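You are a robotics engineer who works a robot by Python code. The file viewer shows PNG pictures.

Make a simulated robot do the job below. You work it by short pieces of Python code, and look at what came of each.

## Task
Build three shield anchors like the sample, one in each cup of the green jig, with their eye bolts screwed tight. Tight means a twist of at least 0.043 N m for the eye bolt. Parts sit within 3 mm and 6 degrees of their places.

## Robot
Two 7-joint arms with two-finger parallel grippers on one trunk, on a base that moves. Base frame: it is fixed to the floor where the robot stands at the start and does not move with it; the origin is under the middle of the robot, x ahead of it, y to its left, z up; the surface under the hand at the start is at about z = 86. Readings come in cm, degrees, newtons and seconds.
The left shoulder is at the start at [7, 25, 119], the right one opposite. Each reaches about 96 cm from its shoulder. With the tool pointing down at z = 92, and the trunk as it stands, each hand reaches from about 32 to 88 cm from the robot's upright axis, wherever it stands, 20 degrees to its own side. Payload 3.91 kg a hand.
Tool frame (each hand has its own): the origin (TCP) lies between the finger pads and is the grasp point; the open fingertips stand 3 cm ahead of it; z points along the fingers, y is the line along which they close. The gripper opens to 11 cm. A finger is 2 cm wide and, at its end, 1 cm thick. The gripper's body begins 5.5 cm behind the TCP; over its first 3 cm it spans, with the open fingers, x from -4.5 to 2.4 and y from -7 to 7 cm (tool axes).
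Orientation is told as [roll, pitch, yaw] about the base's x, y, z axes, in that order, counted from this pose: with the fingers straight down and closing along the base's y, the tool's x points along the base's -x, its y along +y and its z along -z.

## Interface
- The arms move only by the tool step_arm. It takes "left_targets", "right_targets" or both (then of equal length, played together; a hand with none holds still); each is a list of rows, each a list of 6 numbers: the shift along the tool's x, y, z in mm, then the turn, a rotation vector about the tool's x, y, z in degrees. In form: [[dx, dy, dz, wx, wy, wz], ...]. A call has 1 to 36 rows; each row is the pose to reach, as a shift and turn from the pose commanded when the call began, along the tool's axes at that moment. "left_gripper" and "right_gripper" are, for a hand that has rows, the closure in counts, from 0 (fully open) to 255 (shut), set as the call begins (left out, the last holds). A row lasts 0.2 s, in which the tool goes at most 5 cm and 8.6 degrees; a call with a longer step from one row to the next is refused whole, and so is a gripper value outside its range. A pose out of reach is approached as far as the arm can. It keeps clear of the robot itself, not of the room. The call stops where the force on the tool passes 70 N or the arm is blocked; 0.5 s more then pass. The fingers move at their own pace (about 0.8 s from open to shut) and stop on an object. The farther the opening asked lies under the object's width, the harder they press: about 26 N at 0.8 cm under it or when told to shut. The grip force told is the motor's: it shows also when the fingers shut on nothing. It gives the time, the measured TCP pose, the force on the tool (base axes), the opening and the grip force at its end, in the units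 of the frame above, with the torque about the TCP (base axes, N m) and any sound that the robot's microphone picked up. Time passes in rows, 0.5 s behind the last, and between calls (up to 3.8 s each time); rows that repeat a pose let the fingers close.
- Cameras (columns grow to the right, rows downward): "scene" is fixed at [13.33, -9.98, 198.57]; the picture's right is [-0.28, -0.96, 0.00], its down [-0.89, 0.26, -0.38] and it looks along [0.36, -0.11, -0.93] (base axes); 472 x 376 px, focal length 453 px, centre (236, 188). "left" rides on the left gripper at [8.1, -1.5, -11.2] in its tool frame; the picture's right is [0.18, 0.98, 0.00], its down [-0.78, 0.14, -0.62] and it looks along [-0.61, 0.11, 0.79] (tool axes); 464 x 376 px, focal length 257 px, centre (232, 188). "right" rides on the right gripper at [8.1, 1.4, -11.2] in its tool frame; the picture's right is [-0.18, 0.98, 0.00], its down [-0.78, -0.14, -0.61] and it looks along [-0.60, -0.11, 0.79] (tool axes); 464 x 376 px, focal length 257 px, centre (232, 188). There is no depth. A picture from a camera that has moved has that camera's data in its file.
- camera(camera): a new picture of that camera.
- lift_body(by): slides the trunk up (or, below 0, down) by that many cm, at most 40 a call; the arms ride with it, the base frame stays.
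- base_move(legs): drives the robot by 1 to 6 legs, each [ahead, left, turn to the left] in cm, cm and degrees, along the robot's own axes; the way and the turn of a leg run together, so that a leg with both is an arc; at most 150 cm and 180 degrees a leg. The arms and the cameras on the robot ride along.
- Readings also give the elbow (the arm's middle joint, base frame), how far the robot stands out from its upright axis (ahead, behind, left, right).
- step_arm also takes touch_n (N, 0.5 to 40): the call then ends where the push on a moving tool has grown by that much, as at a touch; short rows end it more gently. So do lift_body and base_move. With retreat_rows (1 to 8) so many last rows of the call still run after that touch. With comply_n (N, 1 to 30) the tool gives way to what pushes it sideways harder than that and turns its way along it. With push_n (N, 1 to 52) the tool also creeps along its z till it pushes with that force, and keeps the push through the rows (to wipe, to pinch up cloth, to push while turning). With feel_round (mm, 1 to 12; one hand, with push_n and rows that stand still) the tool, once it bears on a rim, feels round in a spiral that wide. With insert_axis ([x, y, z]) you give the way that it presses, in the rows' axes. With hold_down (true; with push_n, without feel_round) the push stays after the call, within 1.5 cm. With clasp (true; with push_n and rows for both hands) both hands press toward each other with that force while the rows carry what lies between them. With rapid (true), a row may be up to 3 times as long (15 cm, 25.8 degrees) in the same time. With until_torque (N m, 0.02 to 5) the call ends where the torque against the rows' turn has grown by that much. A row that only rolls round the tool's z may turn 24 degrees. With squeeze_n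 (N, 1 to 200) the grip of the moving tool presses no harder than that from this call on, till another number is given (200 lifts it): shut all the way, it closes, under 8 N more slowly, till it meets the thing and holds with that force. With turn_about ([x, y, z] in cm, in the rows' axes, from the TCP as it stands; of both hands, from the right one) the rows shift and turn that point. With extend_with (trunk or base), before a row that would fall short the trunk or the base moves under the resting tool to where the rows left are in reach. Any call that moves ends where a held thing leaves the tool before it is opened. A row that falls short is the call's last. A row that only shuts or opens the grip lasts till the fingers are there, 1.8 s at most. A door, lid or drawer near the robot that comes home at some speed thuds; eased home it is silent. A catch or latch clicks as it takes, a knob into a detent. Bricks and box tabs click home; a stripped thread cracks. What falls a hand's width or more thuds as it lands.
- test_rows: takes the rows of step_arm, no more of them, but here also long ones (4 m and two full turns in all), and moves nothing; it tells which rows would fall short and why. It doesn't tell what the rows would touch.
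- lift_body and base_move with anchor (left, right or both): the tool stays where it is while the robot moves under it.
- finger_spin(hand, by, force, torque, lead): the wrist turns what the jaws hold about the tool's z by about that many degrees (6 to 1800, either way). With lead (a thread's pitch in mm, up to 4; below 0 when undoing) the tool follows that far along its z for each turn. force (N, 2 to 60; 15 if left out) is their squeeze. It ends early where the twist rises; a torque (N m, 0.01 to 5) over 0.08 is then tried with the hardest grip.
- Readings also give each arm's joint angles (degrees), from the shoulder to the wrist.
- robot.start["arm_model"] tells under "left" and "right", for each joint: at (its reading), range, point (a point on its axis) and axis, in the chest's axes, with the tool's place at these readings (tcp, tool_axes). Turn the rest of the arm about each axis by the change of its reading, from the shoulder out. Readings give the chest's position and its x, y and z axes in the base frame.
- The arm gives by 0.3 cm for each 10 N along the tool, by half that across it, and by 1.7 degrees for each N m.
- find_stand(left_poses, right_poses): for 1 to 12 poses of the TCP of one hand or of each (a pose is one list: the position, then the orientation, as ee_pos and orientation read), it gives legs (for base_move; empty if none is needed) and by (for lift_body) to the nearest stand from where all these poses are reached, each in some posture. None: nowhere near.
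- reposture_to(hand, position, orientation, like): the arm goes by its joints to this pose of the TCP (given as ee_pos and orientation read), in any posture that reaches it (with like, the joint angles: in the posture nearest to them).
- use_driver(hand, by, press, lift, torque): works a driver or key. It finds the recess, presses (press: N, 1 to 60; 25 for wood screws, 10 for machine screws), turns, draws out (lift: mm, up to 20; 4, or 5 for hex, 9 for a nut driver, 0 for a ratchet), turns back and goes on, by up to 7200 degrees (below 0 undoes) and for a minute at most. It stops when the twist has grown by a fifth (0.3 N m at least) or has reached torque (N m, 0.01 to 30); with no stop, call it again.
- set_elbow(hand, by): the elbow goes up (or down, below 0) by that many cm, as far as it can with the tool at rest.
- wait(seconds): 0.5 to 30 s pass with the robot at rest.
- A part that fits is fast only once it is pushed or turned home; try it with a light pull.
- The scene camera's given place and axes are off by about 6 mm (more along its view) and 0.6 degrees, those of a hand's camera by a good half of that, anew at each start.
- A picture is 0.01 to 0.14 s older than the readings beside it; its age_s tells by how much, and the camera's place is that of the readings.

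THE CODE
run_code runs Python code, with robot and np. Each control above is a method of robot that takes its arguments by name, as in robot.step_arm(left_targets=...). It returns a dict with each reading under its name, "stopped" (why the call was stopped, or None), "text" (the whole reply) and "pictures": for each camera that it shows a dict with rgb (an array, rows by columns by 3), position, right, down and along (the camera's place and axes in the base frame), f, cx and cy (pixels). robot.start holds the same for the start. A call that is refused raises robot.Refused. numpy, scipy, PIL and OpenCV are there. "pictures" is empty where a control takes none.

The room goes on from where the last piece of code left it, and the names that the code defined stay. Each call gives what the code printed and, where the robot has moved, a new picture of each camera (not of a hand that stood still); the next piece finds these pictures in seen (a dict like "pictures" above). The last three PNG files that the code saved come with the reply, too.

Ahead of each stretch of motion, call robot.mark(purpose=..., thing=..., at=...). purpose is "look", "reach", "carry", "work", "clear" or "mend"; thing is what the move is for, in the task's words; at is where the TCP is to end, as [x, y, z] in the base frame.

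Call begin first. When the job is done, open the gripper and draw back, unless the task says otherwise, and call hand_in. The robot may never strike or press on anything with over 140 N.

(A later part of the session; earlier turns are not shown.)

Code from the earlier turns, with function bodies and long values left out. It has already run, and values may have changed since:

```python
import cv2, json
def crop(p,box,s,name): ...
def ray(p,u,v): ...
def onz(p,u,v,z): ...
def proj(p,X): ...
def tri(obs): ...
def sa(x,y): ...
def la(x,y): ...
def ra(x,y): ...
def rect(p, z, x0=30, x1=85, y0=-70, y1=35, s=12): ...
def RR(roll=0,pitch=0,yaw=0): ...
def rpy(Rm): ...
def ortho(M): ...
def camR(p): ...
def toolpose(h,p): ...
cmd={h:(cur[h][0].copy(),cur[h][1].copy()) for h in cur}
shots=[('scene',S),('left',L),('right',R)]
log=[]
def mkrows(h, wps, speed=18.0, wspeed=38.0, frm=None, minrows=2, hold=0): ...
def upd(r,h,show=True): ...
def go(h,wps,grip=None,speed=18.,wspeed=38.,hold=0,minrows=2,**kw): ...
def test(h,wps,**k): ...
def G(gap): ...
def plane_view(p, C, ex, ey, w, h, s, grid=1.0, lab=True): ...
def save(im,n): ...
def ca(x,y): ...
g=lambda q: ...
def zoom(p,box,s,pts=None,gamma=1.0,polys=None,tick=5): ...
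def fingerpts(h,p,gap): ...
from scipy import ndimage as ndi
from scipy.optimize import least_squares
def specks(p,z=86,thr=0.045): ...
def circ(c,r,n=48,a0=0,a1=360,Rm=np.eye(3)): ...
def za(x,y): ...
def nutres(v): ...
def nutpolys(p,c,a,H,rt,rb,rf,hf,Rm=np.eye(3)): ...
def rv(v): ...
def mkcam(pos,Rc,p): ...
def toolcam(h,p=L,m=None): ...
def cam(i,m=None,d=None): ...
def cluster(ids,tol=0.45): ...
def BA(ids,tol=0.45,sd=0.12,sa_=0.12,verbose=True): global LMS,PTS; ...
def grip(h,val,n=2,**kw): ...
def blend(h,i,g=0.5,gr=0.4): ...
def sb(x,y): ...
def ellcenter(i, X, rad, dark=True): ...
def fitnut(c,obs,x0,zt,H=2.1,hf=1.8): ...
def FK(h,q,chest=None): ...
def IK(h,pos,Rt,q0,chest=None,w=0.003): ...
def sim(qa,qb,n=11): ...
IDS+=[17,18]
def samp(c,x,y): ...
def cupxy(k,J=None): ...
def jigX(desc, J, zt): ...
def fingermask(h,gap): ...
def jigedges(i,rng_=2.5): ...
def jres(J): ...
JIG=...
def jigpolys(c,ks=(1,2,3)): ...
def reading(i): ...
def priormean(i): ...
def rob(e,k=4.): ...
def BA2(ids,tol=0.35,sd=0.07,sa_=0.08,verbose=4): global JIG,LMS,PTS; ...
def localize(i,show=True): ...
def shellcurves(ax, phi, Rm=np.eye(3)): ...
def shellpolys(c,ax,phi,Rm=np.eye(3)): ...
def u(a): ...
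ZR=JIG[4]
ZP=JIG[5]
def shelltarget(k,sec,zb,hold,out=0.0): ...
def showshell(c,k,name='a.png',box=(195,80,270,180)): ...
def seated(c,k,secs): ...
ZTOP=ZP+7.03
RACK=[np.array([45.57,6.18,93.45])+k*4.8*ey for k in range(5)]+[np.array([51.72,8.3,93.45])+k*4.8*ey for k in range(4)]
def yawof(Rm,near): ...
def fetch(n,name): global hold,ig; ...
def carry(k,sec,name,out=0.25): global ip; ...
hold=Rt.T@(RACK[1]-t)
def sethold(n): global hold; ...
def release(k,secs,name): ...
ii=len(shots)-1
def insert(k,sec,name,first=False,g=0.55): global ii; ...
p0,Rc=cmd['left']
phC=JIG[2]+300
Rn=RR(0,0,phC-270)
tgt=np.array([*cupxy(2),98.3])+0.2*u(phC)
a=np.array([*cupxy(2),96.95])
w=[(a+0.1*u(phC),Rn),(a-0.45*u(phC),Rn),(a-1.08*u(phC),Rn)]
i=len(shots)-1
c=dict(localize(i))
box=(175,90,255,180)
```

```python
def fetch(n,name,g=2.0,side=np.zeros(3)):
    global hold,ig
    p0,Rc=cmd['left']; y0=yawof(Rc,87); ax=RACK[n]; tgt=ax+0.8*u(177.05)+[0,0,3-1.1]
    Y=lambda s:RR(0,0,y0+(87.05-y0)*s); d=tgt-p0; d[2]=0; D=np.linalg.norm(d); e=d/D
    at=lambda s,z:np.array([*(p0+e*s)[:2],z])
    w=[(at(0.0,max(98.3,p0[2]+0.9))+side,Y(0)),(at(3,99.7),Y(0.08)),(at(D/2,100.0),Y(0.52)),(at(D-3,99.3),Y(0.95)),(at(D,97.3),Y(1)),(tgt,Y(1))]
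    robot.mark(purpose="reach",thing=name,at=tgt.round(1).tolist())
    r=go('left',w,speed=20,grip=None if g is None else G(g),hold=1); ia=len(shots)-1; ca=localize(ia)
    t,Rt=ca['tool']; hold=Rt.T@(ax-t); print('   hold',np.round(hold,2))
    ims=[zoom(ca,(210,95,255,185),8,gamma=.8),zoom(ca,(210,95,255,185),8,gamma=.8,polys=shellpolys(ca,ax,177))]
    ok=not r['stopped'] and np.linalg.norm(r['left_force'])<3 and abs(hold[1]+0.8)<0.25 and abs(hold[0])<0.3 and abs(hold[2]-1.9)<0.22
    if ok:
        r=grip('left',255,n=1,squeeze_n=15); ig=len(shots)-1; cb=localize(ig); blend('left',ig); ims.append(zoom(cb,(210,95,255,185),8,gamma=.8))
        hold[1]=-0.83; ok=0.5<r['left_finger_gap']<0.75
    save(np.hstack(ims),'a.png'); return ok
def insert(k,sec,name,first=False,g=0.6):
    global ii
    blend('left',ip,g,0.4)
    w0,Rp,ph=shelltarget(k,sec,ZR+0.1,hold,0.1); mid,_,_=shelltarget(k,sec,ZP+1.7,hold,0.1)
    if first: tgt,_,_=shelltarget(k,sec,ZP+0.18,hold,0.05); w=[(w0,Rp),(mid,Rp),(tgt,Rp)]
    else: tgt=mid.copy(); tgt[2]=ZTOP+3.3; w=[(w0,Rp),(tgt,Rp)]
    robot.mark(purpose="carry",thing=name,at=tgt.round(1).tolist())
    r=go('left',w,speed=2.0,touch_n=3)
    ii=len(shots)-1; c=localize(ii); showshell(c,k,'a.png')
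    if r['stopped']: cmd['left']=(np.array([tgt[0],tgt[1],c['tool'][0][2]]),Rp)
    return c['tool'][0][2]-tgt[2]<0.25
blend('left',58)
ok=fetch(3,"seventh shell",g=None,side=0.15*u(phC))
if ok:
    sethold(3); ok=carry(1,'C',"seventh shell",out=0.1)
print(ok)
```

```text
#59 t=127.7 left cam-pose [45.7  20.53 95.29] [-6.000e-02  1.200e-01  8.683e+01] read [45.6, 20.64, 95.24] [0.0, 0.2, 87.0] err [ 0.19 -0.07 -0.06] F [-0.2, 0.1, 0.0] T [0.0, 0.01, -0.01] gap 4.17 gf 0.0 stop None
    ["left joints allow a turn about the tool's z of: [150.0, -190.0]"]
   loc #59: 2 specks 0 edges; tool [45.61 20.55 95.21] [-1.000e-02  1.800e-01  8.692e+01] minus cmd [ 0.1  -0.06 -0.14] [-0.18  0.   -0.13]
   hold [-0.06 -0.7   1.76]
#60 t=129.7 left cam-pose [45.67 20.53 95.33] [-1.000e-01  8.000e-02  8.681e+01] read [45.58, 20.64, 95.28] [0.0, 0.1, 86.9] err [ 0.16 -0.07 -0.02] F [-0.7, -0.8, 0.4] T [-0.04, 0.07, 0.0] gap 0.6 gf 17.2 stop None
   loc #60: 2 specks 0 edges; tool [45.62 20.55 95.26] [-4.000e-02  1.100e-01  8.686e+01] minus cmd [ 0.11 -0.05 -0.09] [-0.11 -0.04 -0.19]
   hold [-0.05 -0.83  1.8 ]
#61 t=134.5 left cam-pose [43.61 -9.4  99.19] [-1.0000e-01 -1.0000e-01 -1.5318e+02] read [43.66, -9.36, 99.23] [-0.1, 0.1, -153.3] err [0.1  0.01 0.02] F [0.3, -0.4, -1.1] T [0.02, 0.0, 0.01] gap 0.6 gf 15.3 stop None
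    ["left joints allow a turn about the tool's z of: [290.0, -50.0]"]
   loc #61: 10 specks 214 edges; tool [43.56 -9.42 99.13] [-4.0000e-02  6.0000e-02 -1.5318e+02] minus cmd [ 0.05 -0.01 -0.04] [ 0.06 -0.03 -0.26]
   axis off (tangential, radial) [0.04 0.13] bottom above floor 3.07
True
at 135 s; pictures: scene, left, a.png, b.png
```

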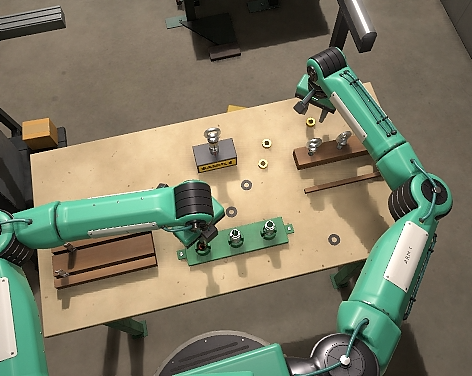

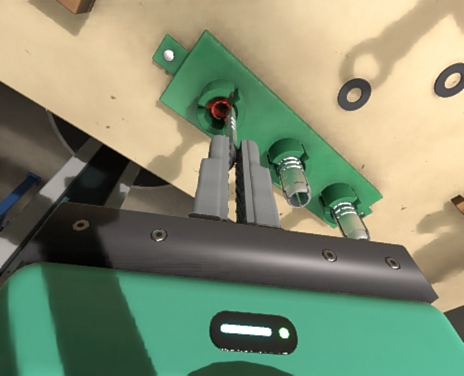

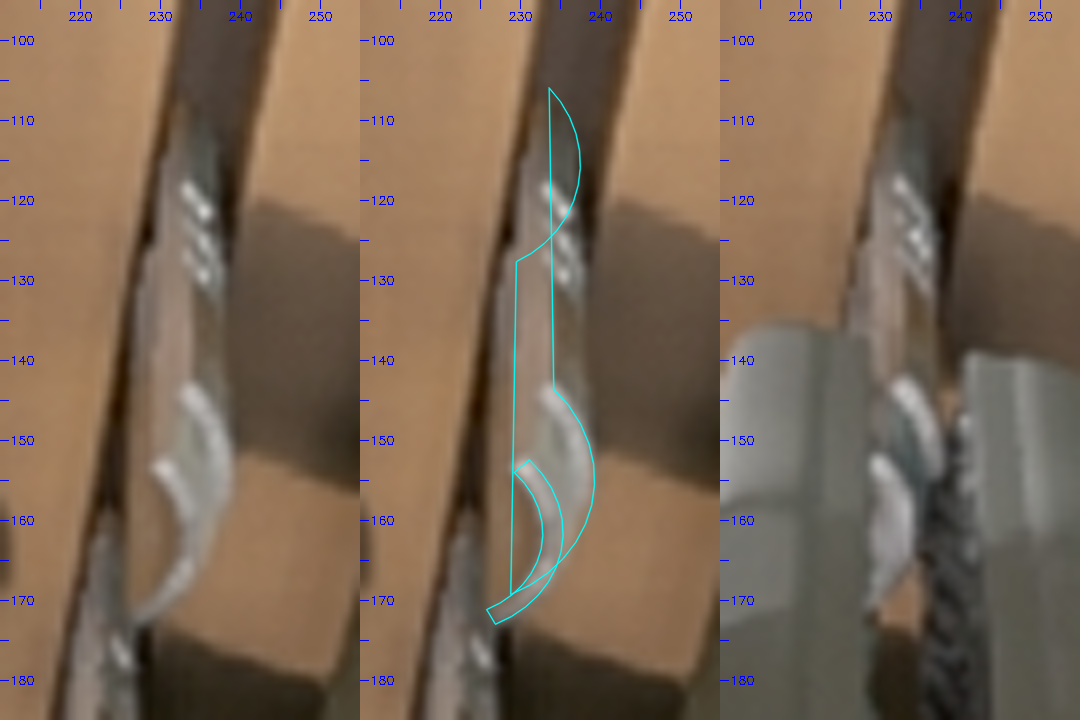

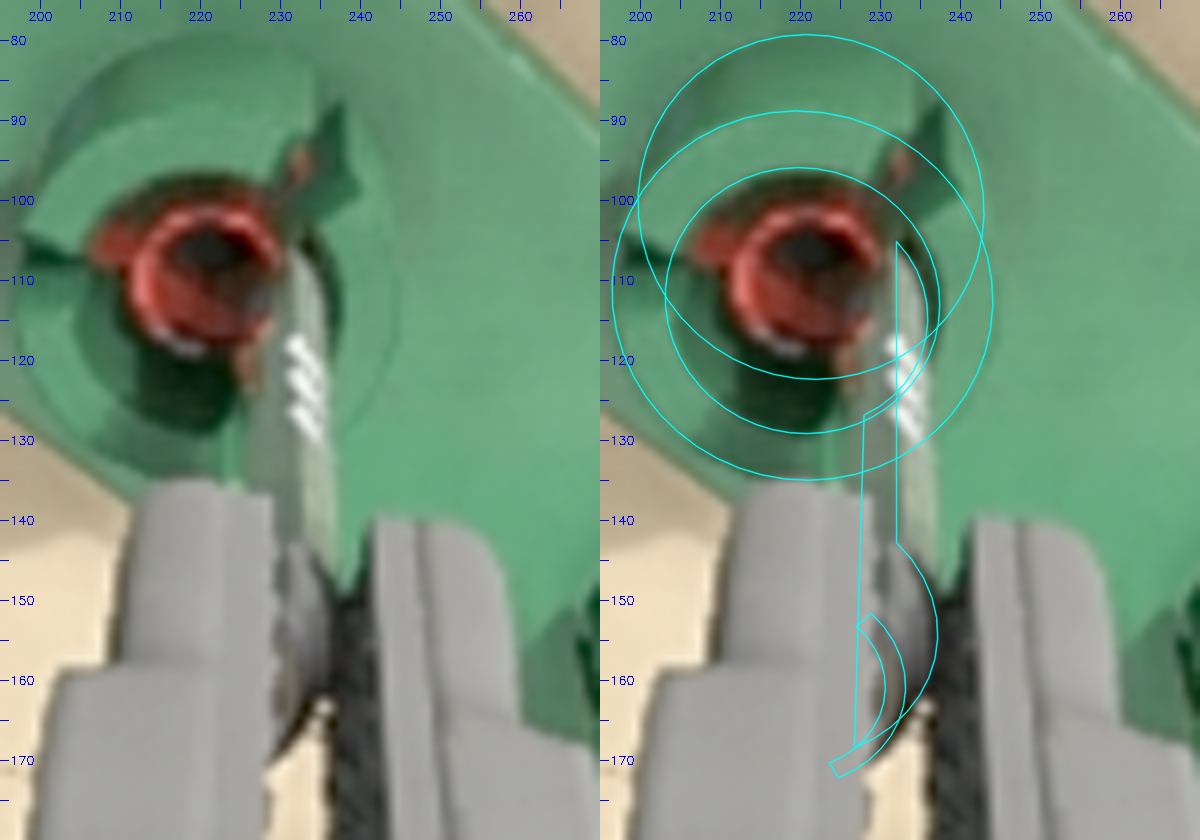

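```python
hold[1]=-0.86
ok=insert(1,'C',"seventh shell",first=True,g=0.4); print(ok)
if ok: release(1,'C',"seventh shell")
```

```text
#62 t=137.0 left cam-pose [43.54 -9.37 96.37] [-7.000e-02 -1.400e-01 -1.527e+02] read [43.48, -9.25, 96.21] [-0.2, 0.0, -152.7] err [0.03 0.02 0.13] F [0.6, 1.1, -0.1] T [-0.01, 0.0, 0.0] gap 0.6 gf 15.7 stop None
    ["left joints allow a turn about the tool's z of: [290.0, -50.0]"]
   loc #62: 9 specks 178 edges; tool [43.52 -9.36 96.29] [-1.1000e-01  3.0000e-02 -1.5269e+02] minus cmd [0.01 0.03 0.05] [0.11 0.02 0.23]
   axis off (tangential, radial) [0.02 0.02] bottom above floor 0.23
True
#63 t=137.6 left cam-pose [43.52 -9.41 96.4 ] [-2.5000e-01 -4.0000e-02 -1.5274e+02] read [43.49, -9.41, 96.39] [-0.3, -0.1, -152.7] err [ 0.02 -0.02  0.16] F [-0.7, -0.6, -0.1] T [0.01, 0.02, 0.01] gap 2.01 gf 0.0 stop None
   loc #63: 11 specks 163 edges; tool [43.55 -9.46 96.32] [  -0.21   -0.   -152.68] minus cmd [ 0.04 -0.07  0.07] [0.19 0.1  0.24]
at 138 s; pictures: scene, left, a.png, b.png
```

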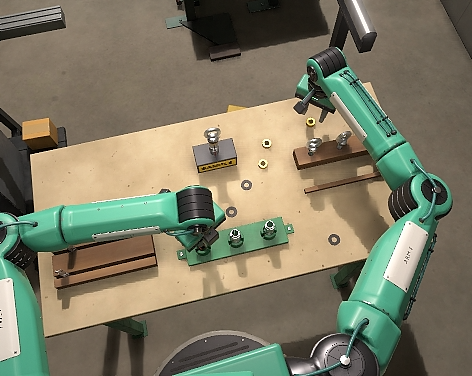

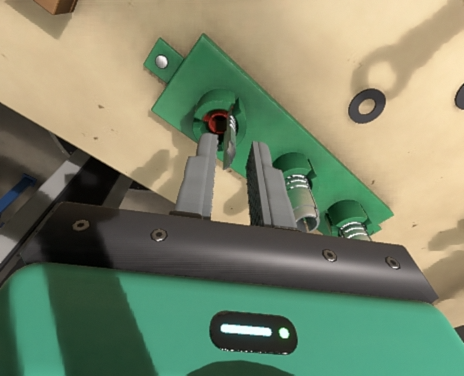

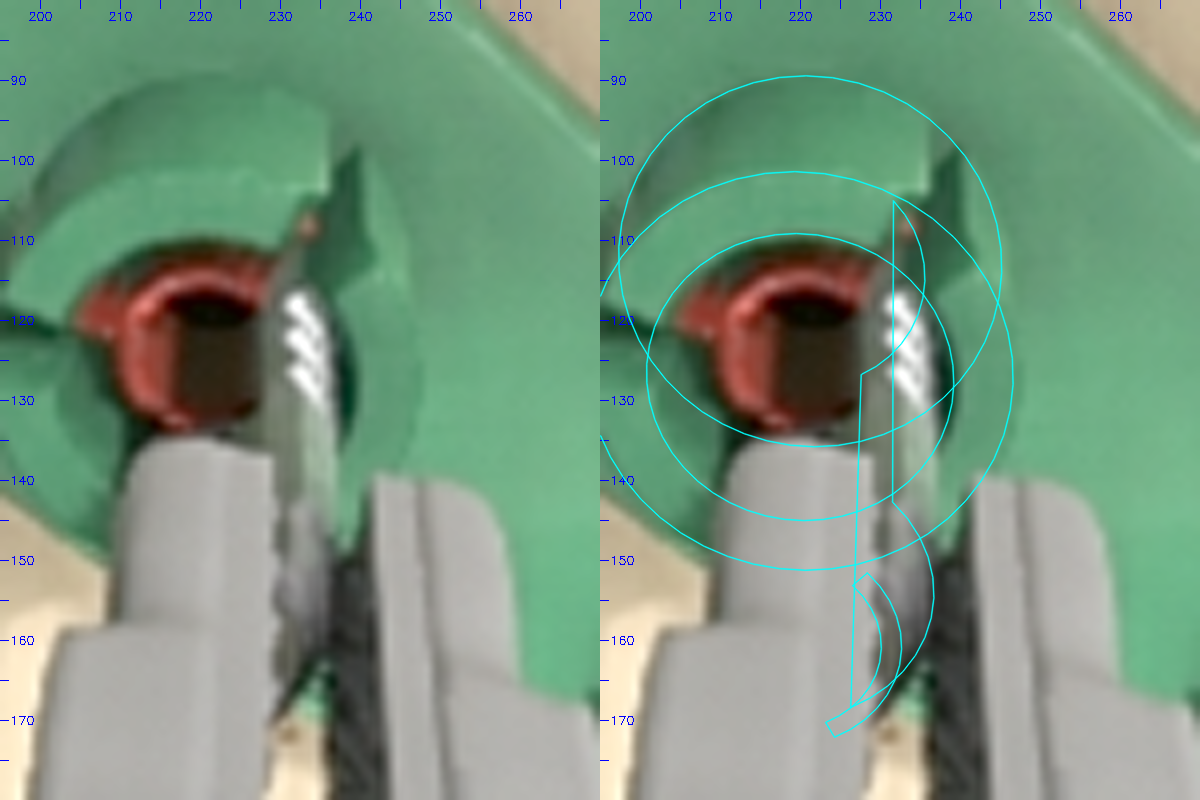

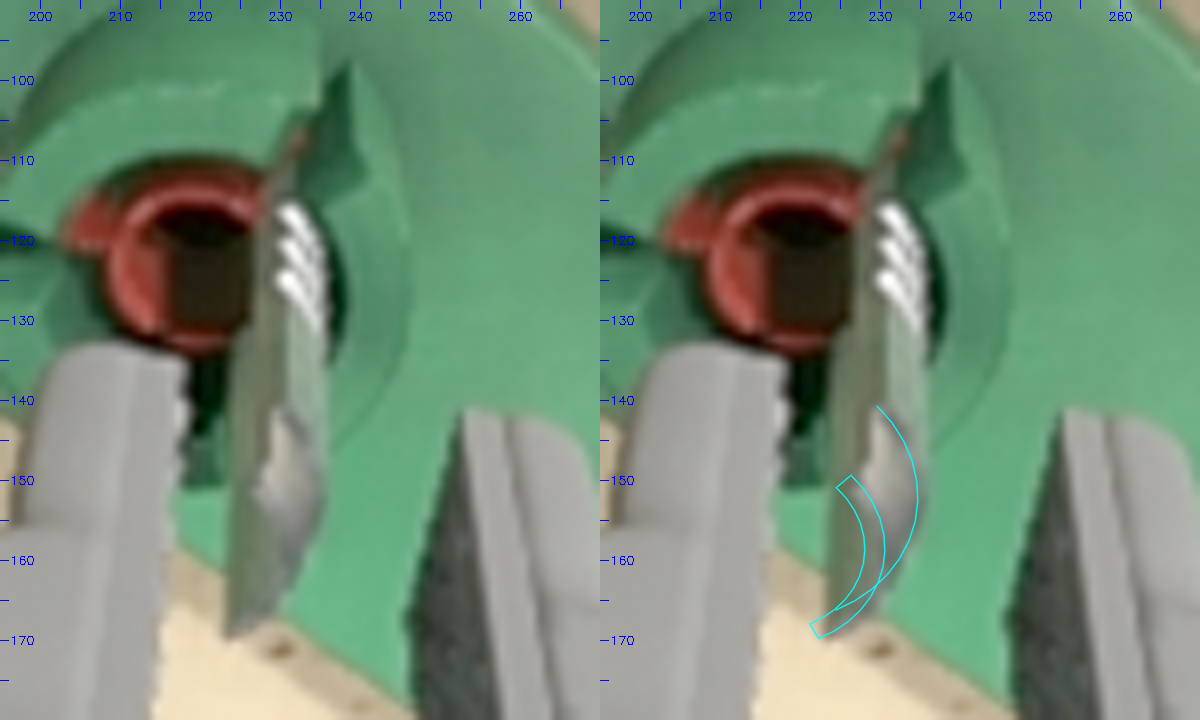

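```python
ok=fetch(4,"eighth shell")
if ok:
    sethold(4); ok=carry(1,'A',"eighth shell",out=0.3)
print(ok)
```

```text
#64 t=142.1 left cam-pose [45.69 25.45 95.33] [ 0.17 -0.13 87.07] read [45.56, 25.54, 95.26] [0.2, -0.1, 87.2] err [-0.06  0.06 -0.02] F [-0.3, 0.2, -0.1] T [0.01, 0.02, 0.0] gap 2.01 gf 0.0 stop None
    ["left joints allow a turn about the tool's z of: [140.0, -200.0]"]
   loc #64: 1 specks 0 edges; tool [45.61 25.4  95.23] [ 0.2  -0.1  87.11] minus cmd [-0.15  0.01 -0.12] [0.11 0.2  0.06]
   hold [ 0.   -0.96  1.78]
#65 t=143.7 left cam-pose [45.53 25.46 95.37] [ 1.000e-01 -7.000e-02  8.711e+01] read [45.67, 25.55, 95.2] [0.1, -0.1, 87.2] err [-0.23  0.06  0.02] F [-0.7, 0.4, 1.7] T [0.03, -0.03, 0.0] gap 0.58 gf 16.0 stop None
   loc #65: 1 specks 0 edges; tool [45.62 25.44 95.26] [ 1.000e-01 -8.000e-02  8.714e+01] minus cmd [-0.14  0.04 -0.09] [0.08 0.1  0.09]
   hold [ 0.03 -0.83  1.8 ]
#66 t=146.9 left cam-pose [41.86 -8.4  99.25] [-0.2   0.26 86.99] read [41.91, -8.55, 99.06] [-0.1, 0.2, 87.1] err [-0.05  0.12  0.08] F [-0.4, -0.3, -0.6] T [0.0, 0.05, 0.01] gap 0.58 gf 16.0 stop None
    ["left joints allow a turn about the tool's z of: [180.0, -160.0]"]
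   loc #66: 15 specks 98 edges; tool [41.92 -8.46 99.2 ] [-0.15  0.3  87.07] minus cmd [0.01 0.06 0.02] [-0.3  -0.13 -0.01]
   axis off (tangential, radial) [-0.05  0.29] bottom above floor 3.13
True
at 147 s; pictures: scene, left, a.png, b.png
```

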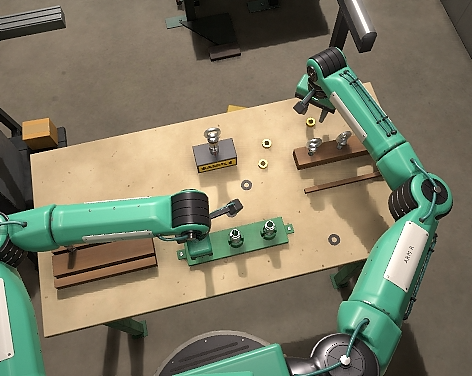

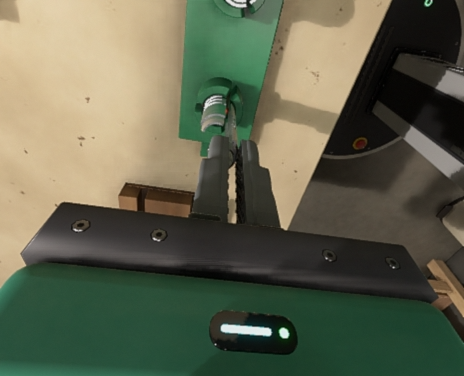

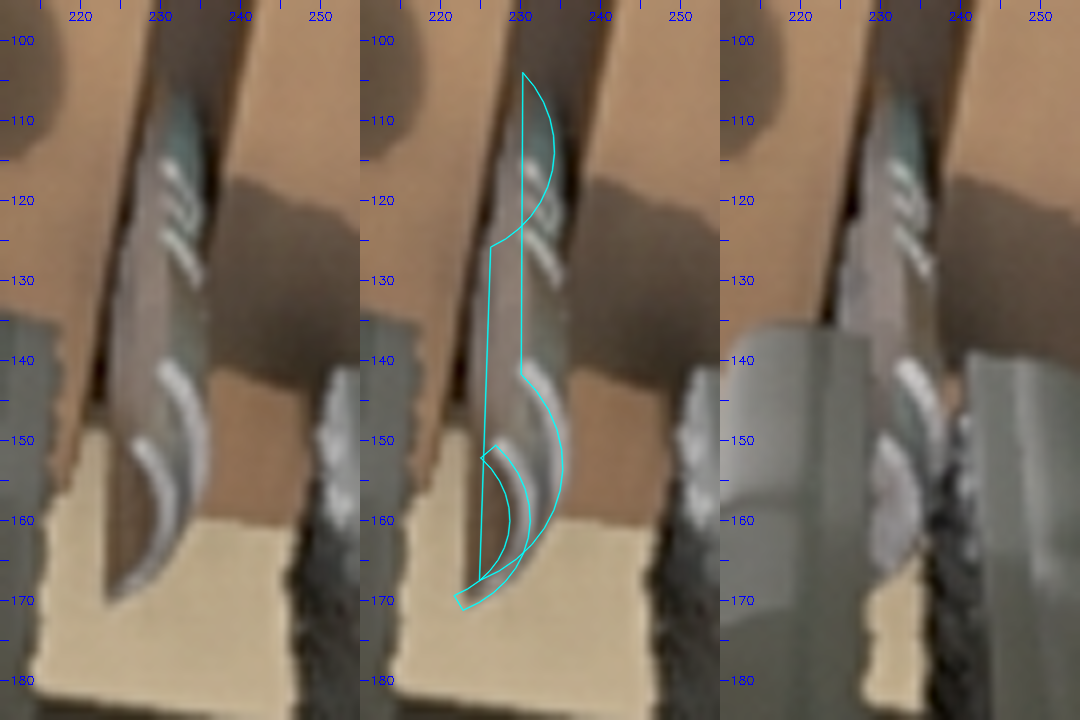

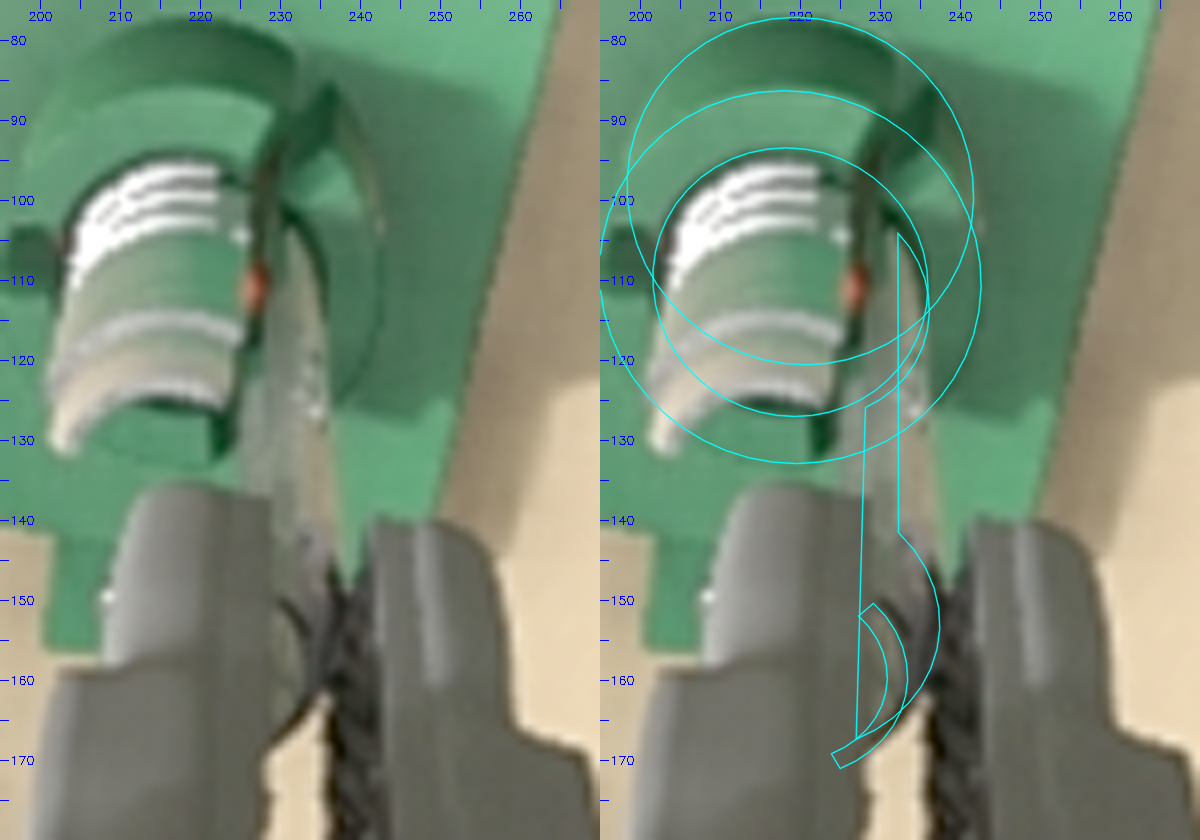

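```python
hold[0]+=0.06; hold[1]=-0.87
ok=insert(1,'A',"eighth shell",g=0.5); print(ok)
if ok and not log[-1]['stopped']: release(1,'CA',"eighth shell")
```

```text
#67 t=148.5 left cam-pose [42.01 -8.39 97.68] [-7.000e-02  2.100e-01  8.712e+01] read [42.05, -8.38, 97.55] [-0.1, 0.2, 87.1] err [-0.07  0.08  0.08] F [1.0, 0.1, 0.2] T [-0.02, -0.03, -0.01] gap 0.58 gf 16.4 stop None
    ["left joints allow a turn about the tool's z of: [180.0, -170.0]"]
   loc #67: 14 specks 95 edges; tool [42.07 -8.39 97.65] [-8.000e-02  2.700e-01  8.711e+01] minus cmd [-0.01  0.08  0.05] [-0.28 -0.07  0.03]
   axis off (tangential, radial) [-0.07  0.11] bottom above floor 1.58
True
#68 t=149.1 left cam-pose [42.04 -8.44 97.7 ] [-0.11  0.18 87.09] read [42.09, -8.39, 97.48] [0.0, 0.2, 87.1] err [-0.04  0.02  0.11] F [0.0, -0.6, 0.0] T [0.02, 0.01, -0.03] gap 1.99 gf 0.0 stop None
   loc #68: 14 specks 96 edges; tool [42.07 -8.45 97.65] [-7.00e-02  2.70e-01  8.71e+01] minus cmd [-0.    0.02  0.06] [-0.27 -0.06  0.02]
at 150 s; pictures: scene, left, a.png, b.png
```

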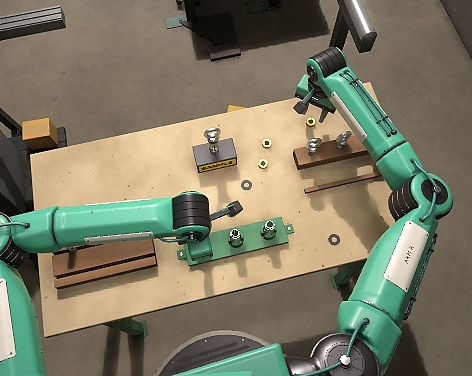

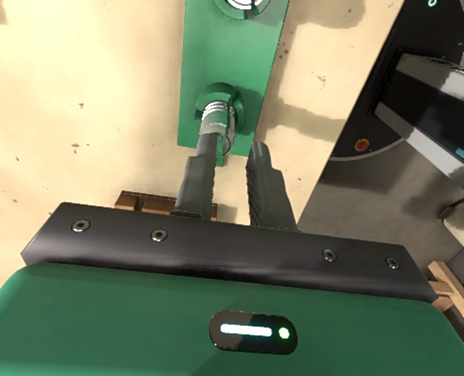

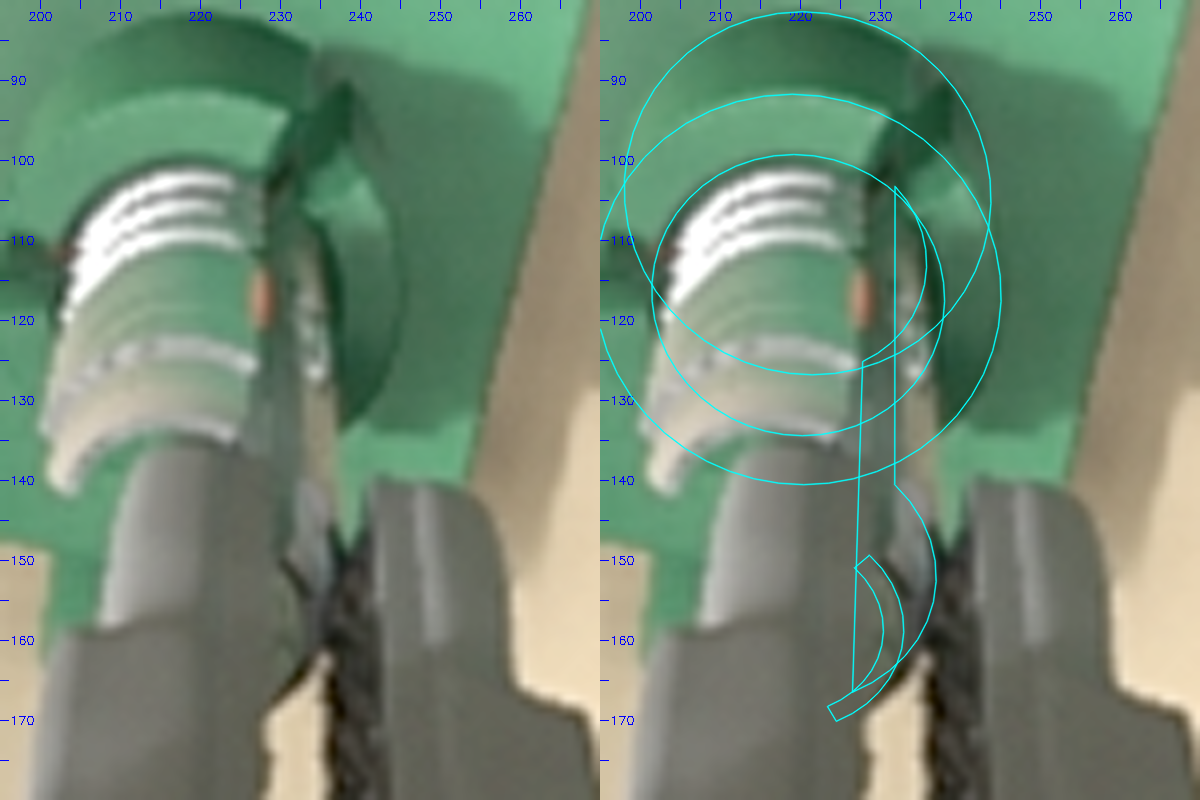

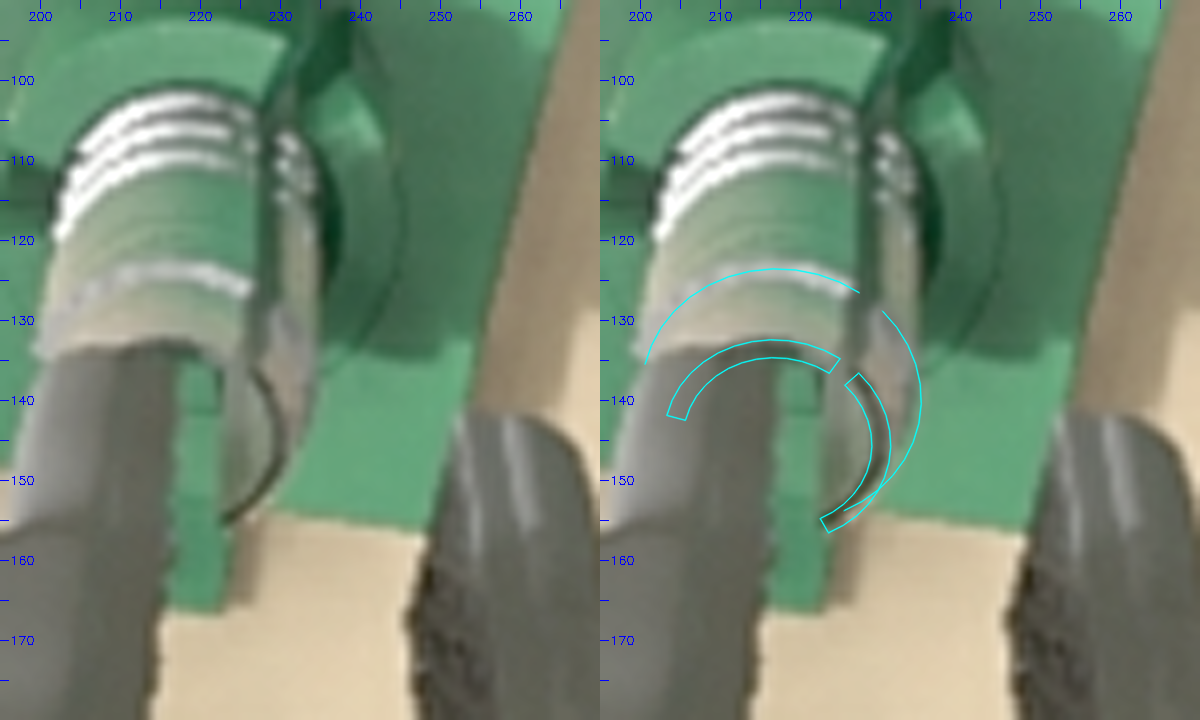

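```python
ok=fetch(8,"ninth shell")
if ok:
    sethold(8); ok=carry(1,'B',"ninth shell",out=0.32)
print(ok)
```

```text
#69 t=152.4 left cam-pose [51.64 22.63 95.25] [ 7.000e-02 -1.600e-01  8.707e+01] read [51.64, 22.74, 95.16] [0.0, -0.1, 87.1] err [-0.02 -0.1  -0.1 ] F [-0.4, -0.9, -0.1] T [0.03, -0.01, 0.02] gap 1.99 gf 0.1 stop None
    ["left joints allow a turn about the tool's z of: [140.0, -200.0]"]
   loc #69: 2 specks 0 edges; tool [51.66 22.67 95.17] [ 3.00e-02 -1.20e-01  8.71e+01] minus cmd [ 0.   -0.05 -0.18] [0.12 0.03 0.05]
   hold [-0.05 -0.8   1.72]
#70 t=153.9 left cam-pose [51.74 22.66 95.19] [-0.14 -0.23 87.09] read [51.62, 22.7, 95.21] [-0.1, -0.2, 87.1] err [ 0.08 -0.06 -0.16] F [-0.7, 0.1, 1.8] T [0.05, 0.06, -0.01] gap 0.59 gf 15.8 stop None
   loc #70: 2 specks 0 edges; tool [51.67 22.65 95.16] [-0.12 -0.2  87.11] minus cmd [ 0.01 -0.08 -0.19] [ 0.2  -0.13  0.06]
   hold [-0.06 -0.83  1.72]
#71 t=158.3 left cam-pose [43.49 -7.61 99.33] [ -0.07   0.08 -32.99] read [43.65, -7.43, 99.22] [-0.1, 0.0, -32.9] err [-0.12 -0.    0.24] F [-0.2, -0.7, 0.3] T [0.0, -0.03, -0.01] gap 0.59 gf 15.8 stop None
    ["left joints allow a turn about the tool's z of: [50.0, -290.0]"]
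   loc #71: 17 specks 280 edges; tool [43.61 -7.52 99.25] [ 2.000e-02  2.000e-02 -3.295e+01] minus cmd [-0.    0.09  0.16] [ 0.02  0.01 -0.03]
   axis off (tangential, radial) [0.05 0.39] bottom above floor 3.27
True
at 158 s; pictures: scene, left, a.png, b.png
```

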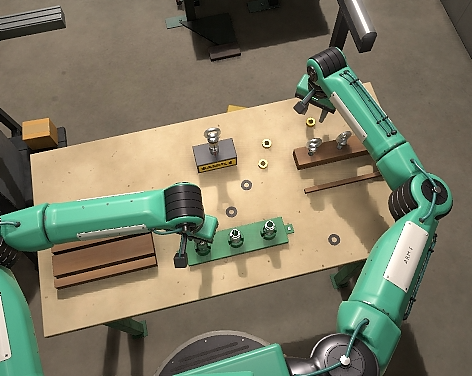

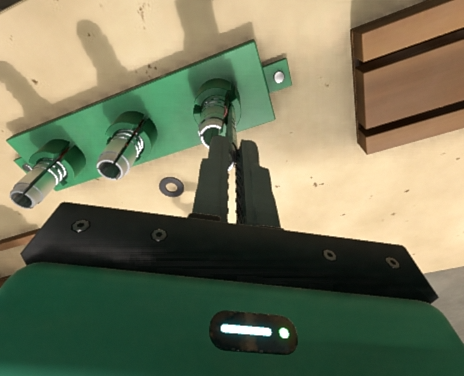

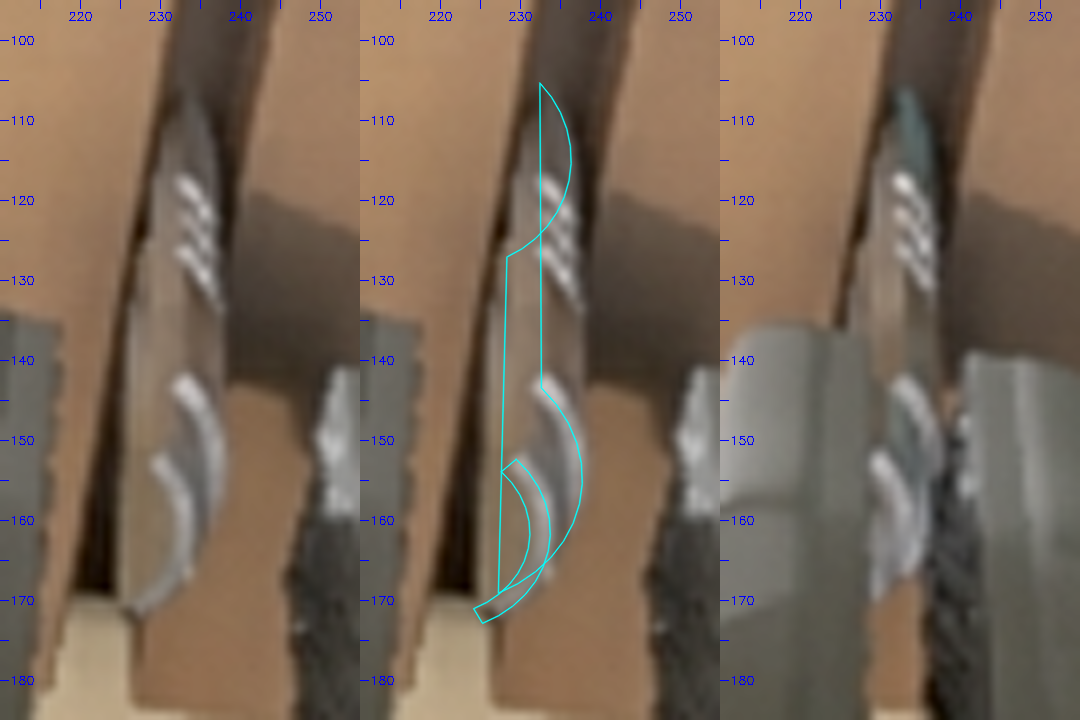

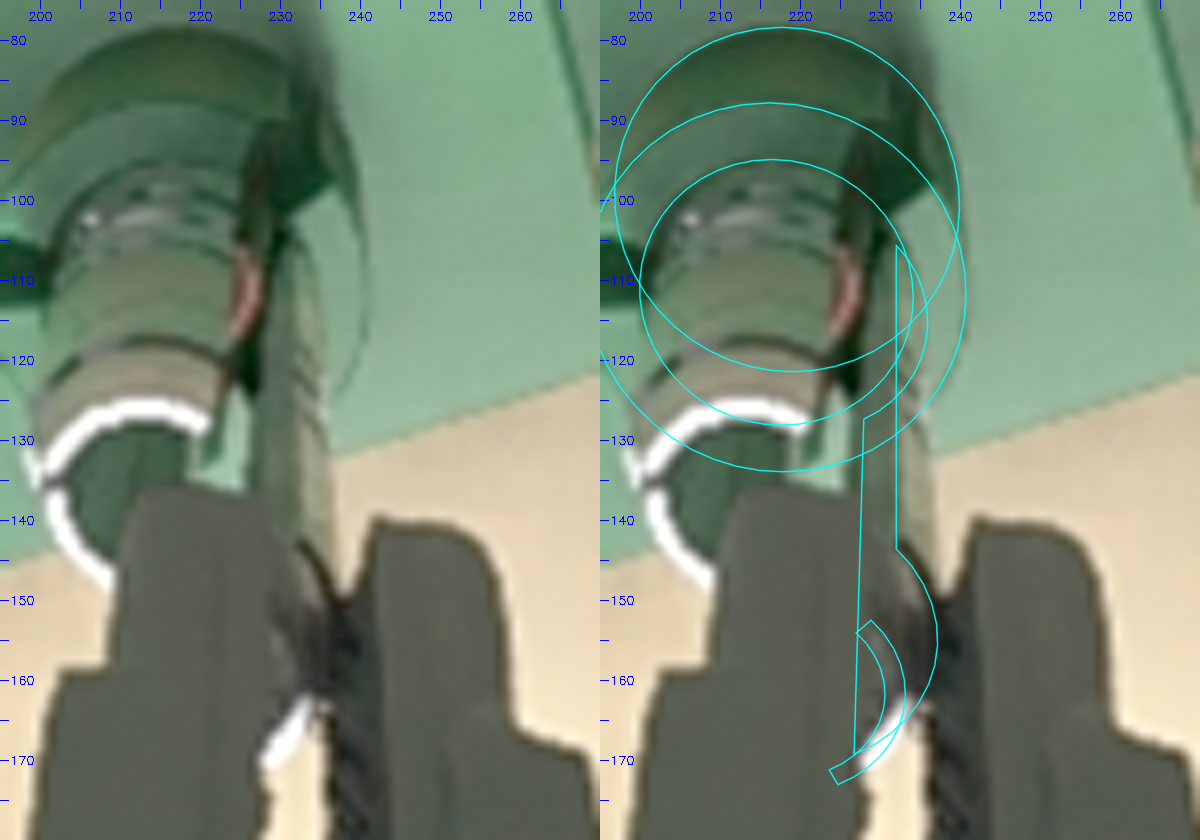

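```python
hold[0]+=0.05; hold[1]=-0.84
ok=insert(1,'B',"ninth shell",g=0.6); print(ok)
if ok and not log[-1]['stopped']: release(1,'CAB',"ninth shell")
```

```text
#72 t=160.2 left cam-pose [43.6  -7.87 97.81] [  0.05   0.06 -32.88] read [43.56, -7.82, 97.56] [0.0, 0.0, -32.9] err [ 0.06 -0.06  0.22] F [-0.4, -0.6, -1.0] T [0.0, -0.02, 0.0] gap 0.59 gf 15.8 stop None
    ["left joints allow a turn about the tool's z of: [50.0, -290.0]"]
   loc #72: 17 specks 263 edges; tool [43.55 -7.87 97.62] [ 6.000e-02  1.000e-02 -3.292e+01] minus cmd [ 0.01 -0.06  0.03] [ 0.06 -0.02 -0.  ]
   axis off (tangential, radial) [-0.04  0.06] bottom above floor 1.64
True
#73 t=160.8 left cam-pose [43.55 -7.81 97.83] [  0.07   0.14 -32.88] read [43.51, -7.78, 97.57] [0.0, 0.0, -32.9] err [ 0.01 -0.    0.24] F [0.9, 1.0, -0.1] T [0.0, -0.02, -0.02] gap 2.01 gf 0.0 stop None
   loc #73: 17 specks 257 edges; tool [43.49 -7.83 97.63] [  0.11   0.08 -32.91] minus cmd [-0.05 -0.02  0.04] [0.13 0.01 0.01]
at 161 s; pictures: scene, left, a.png, b.png
```

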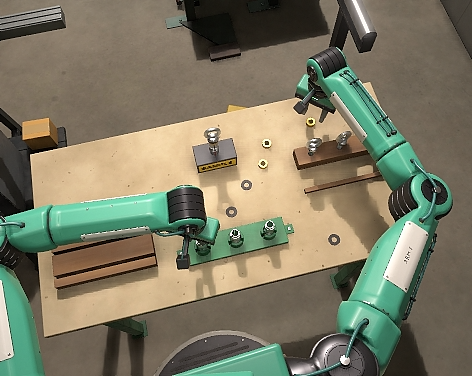

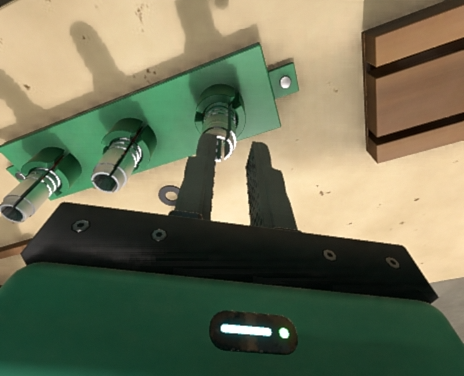

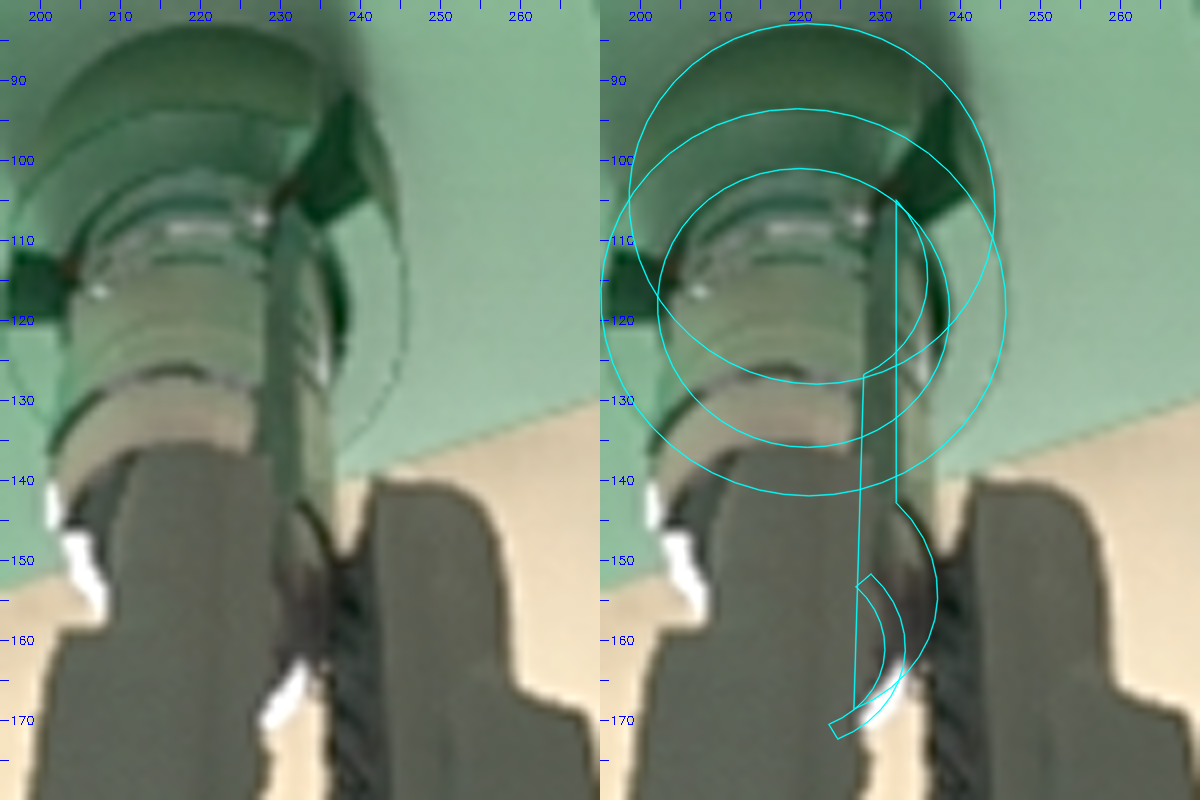

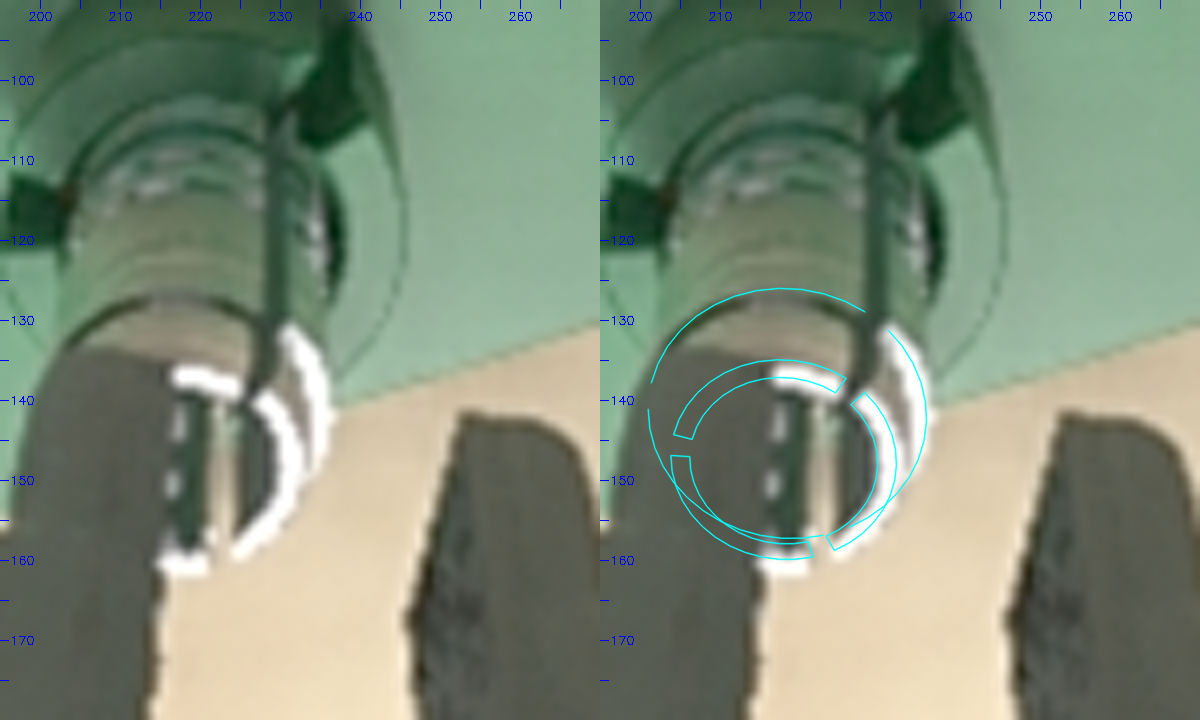

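```python
p0,Rc=cmd['left']; tgt=np.array([47.,13,106])
robot.mark(purpose="clear",thing="ninth shell",at=tgt.tolist())
r=go('left',[(p0+[0,0.3,2.2],Rc),(tgt,Rc)],speed=22); localize(len(shots)-1)
BA2(IDS,verbose=1)
# fresh picture of the resting right hand
p=robot.camera(camera='right')['pictures']['right']; p['gap']=4.16; shots.append(('right',p)); log.append(r); i=len(shots)-1; c=localize(i); iR=i
def fitring(c,X0,z,radii,rng_=2.0,sel=None,chan=None):
    # fit centre (x,y) of horizontal circles at height z from image edges
    X=np.array([X0[0],X0[1]],float); im=c['rgb'].astype(np.float32)
    for it in range(3):
        obs=[]
        for ri,rad in enumerate(radii):
            for a in np.arange(0,360,8.):
                if sel is not None and not sel(ri,a): continue
                q0=proj(c,np.r_[X,z]+rad*u(a)); tn=proj(c,np.r_[X,z]+rad*u(a+.1))-q0; tn/=np.linalg.norm(tn); nr=np.array([-tn[1],tn[0]])
                ss=np.arange(-rng_-1.5,rng_+1.51,.25); q=q0+ss[:,None,None]*nr+np.array([-.7,0,.7])[None,:,None]*tn
                pr=cv2.remap(im,(q[...,0]-.5).astype(np.float32),(q[...,1]-.5).astype(np.float32),cv2.INTER_LINEAR).mean(1)
                g=np.linalg.norm(ndi.gaussian_filter1d(pr,2,order=1,axis=0),axis=1)*4; g[:6]=0; g[-6:]=0; m=g.argmax()
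                if g[m]<8 or m<=6 or m>=len(g)-7: continue
                s_=ss[m]+.25*(g[m-1]-g[m+1])/(2*(g[m-1]-2*g[m]+g[m+1])); obs.append([ri,a,*(q0+s_*nr),*nr])
        obs=np.array(obs); U=np.array([u(a) for a in obs[:,1]]); k=obs[:,0].astype(int)
        f=lambda v:np.r_[((proj(c,np.r_[v[:2],z]+(np.array(radii)+v[2:])[k][:,None]*U)-obs[:,2:4])*obs[:,4:]).sum(1),v[2:]/0.05]
        s=least_squares(f,np.r_[X,np.zeros(len(radii))],loss='cauchy',f_scale=.4); X=s.x[:2]
    return X,np.array(radii)+s.x[2:],len(obs),np.median(np.abs(s.fun))
print(fitring(c,[69.86,-47.22],87.0,[0.66,1.27]))
X,rad,_,_=fitring(c,[69.86,-47.22],87.0,[0.66,1.27]); col=X
save(zoom(c,(200,98,260,158),14,gamma=.8,polys=[proj(c,circ([*X,87.0],rad[0])),proj(c,circ([*X,87.0],rad[1])),proj(c,circ([*X,86.0],rad[1]))]),'a.png')
```

```text
#74 t=163.4 left cam-pose [ 47.03  12.89 106.02] [ -0.21   0.09 -32.91] read [46.92, 13.03, 106.0] [-0.1, 0.0, -32.9] err [ 0.03 -0.11  0.02] F [-0.7, 0.7, 0.7] T [0.0, -0.01, 0.03] gap 2.01 gf 0.0 stop None
    ["left joints allow a turn about the tool's z of: [40.0, -300.0]"]
   loc #74: 11 specks 126 edges; tool [ 47.01  13.03 105.97] [-1.100e-01  3.000e-02 -3.292e+01] minus cmd [ 0.01  0.03 -0.03] [-0.12  0.08  0.  ]
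cost 4145.8 n 9445 LM 117 zt 85.95 JIG [ 42.61 -17.09  -2.9    8.51  89.89  87.32   1.97   1.97   1.41  12.96
   3.47]
left [-0.09 -0.05 -0.   -0.05  0.16 -0.12] +- [0.01 0.01 0.02 0.01 0.02 0.03]
right [-0.21  0.2   0.37 -0.29  0.11  0.05] +- [0.02 0.01 0.02 0.04 0.04 0.04]
  74 left 19 126 [ 0.03  0.11 -0.01 -0.02 -0.06  0.  ] pm [-0.06  0.07 -0.01  0.02 -0.07  0.01]
   loc #75: 4 specks 0 edges; tool [ 69.89 -47.34  92.86] [ -0.11  -0.18 -45.37] minus cmd [ 0.03 -0.12  0.26] [-0.21 -0.05 -0.37]
(array([ 69.8473432 , -47.11833436]), array([0.69983829, 1.21796791]), 89, np.float64(0.14248928374652003))
at 163 s; pictures: scene, left, a.png
```

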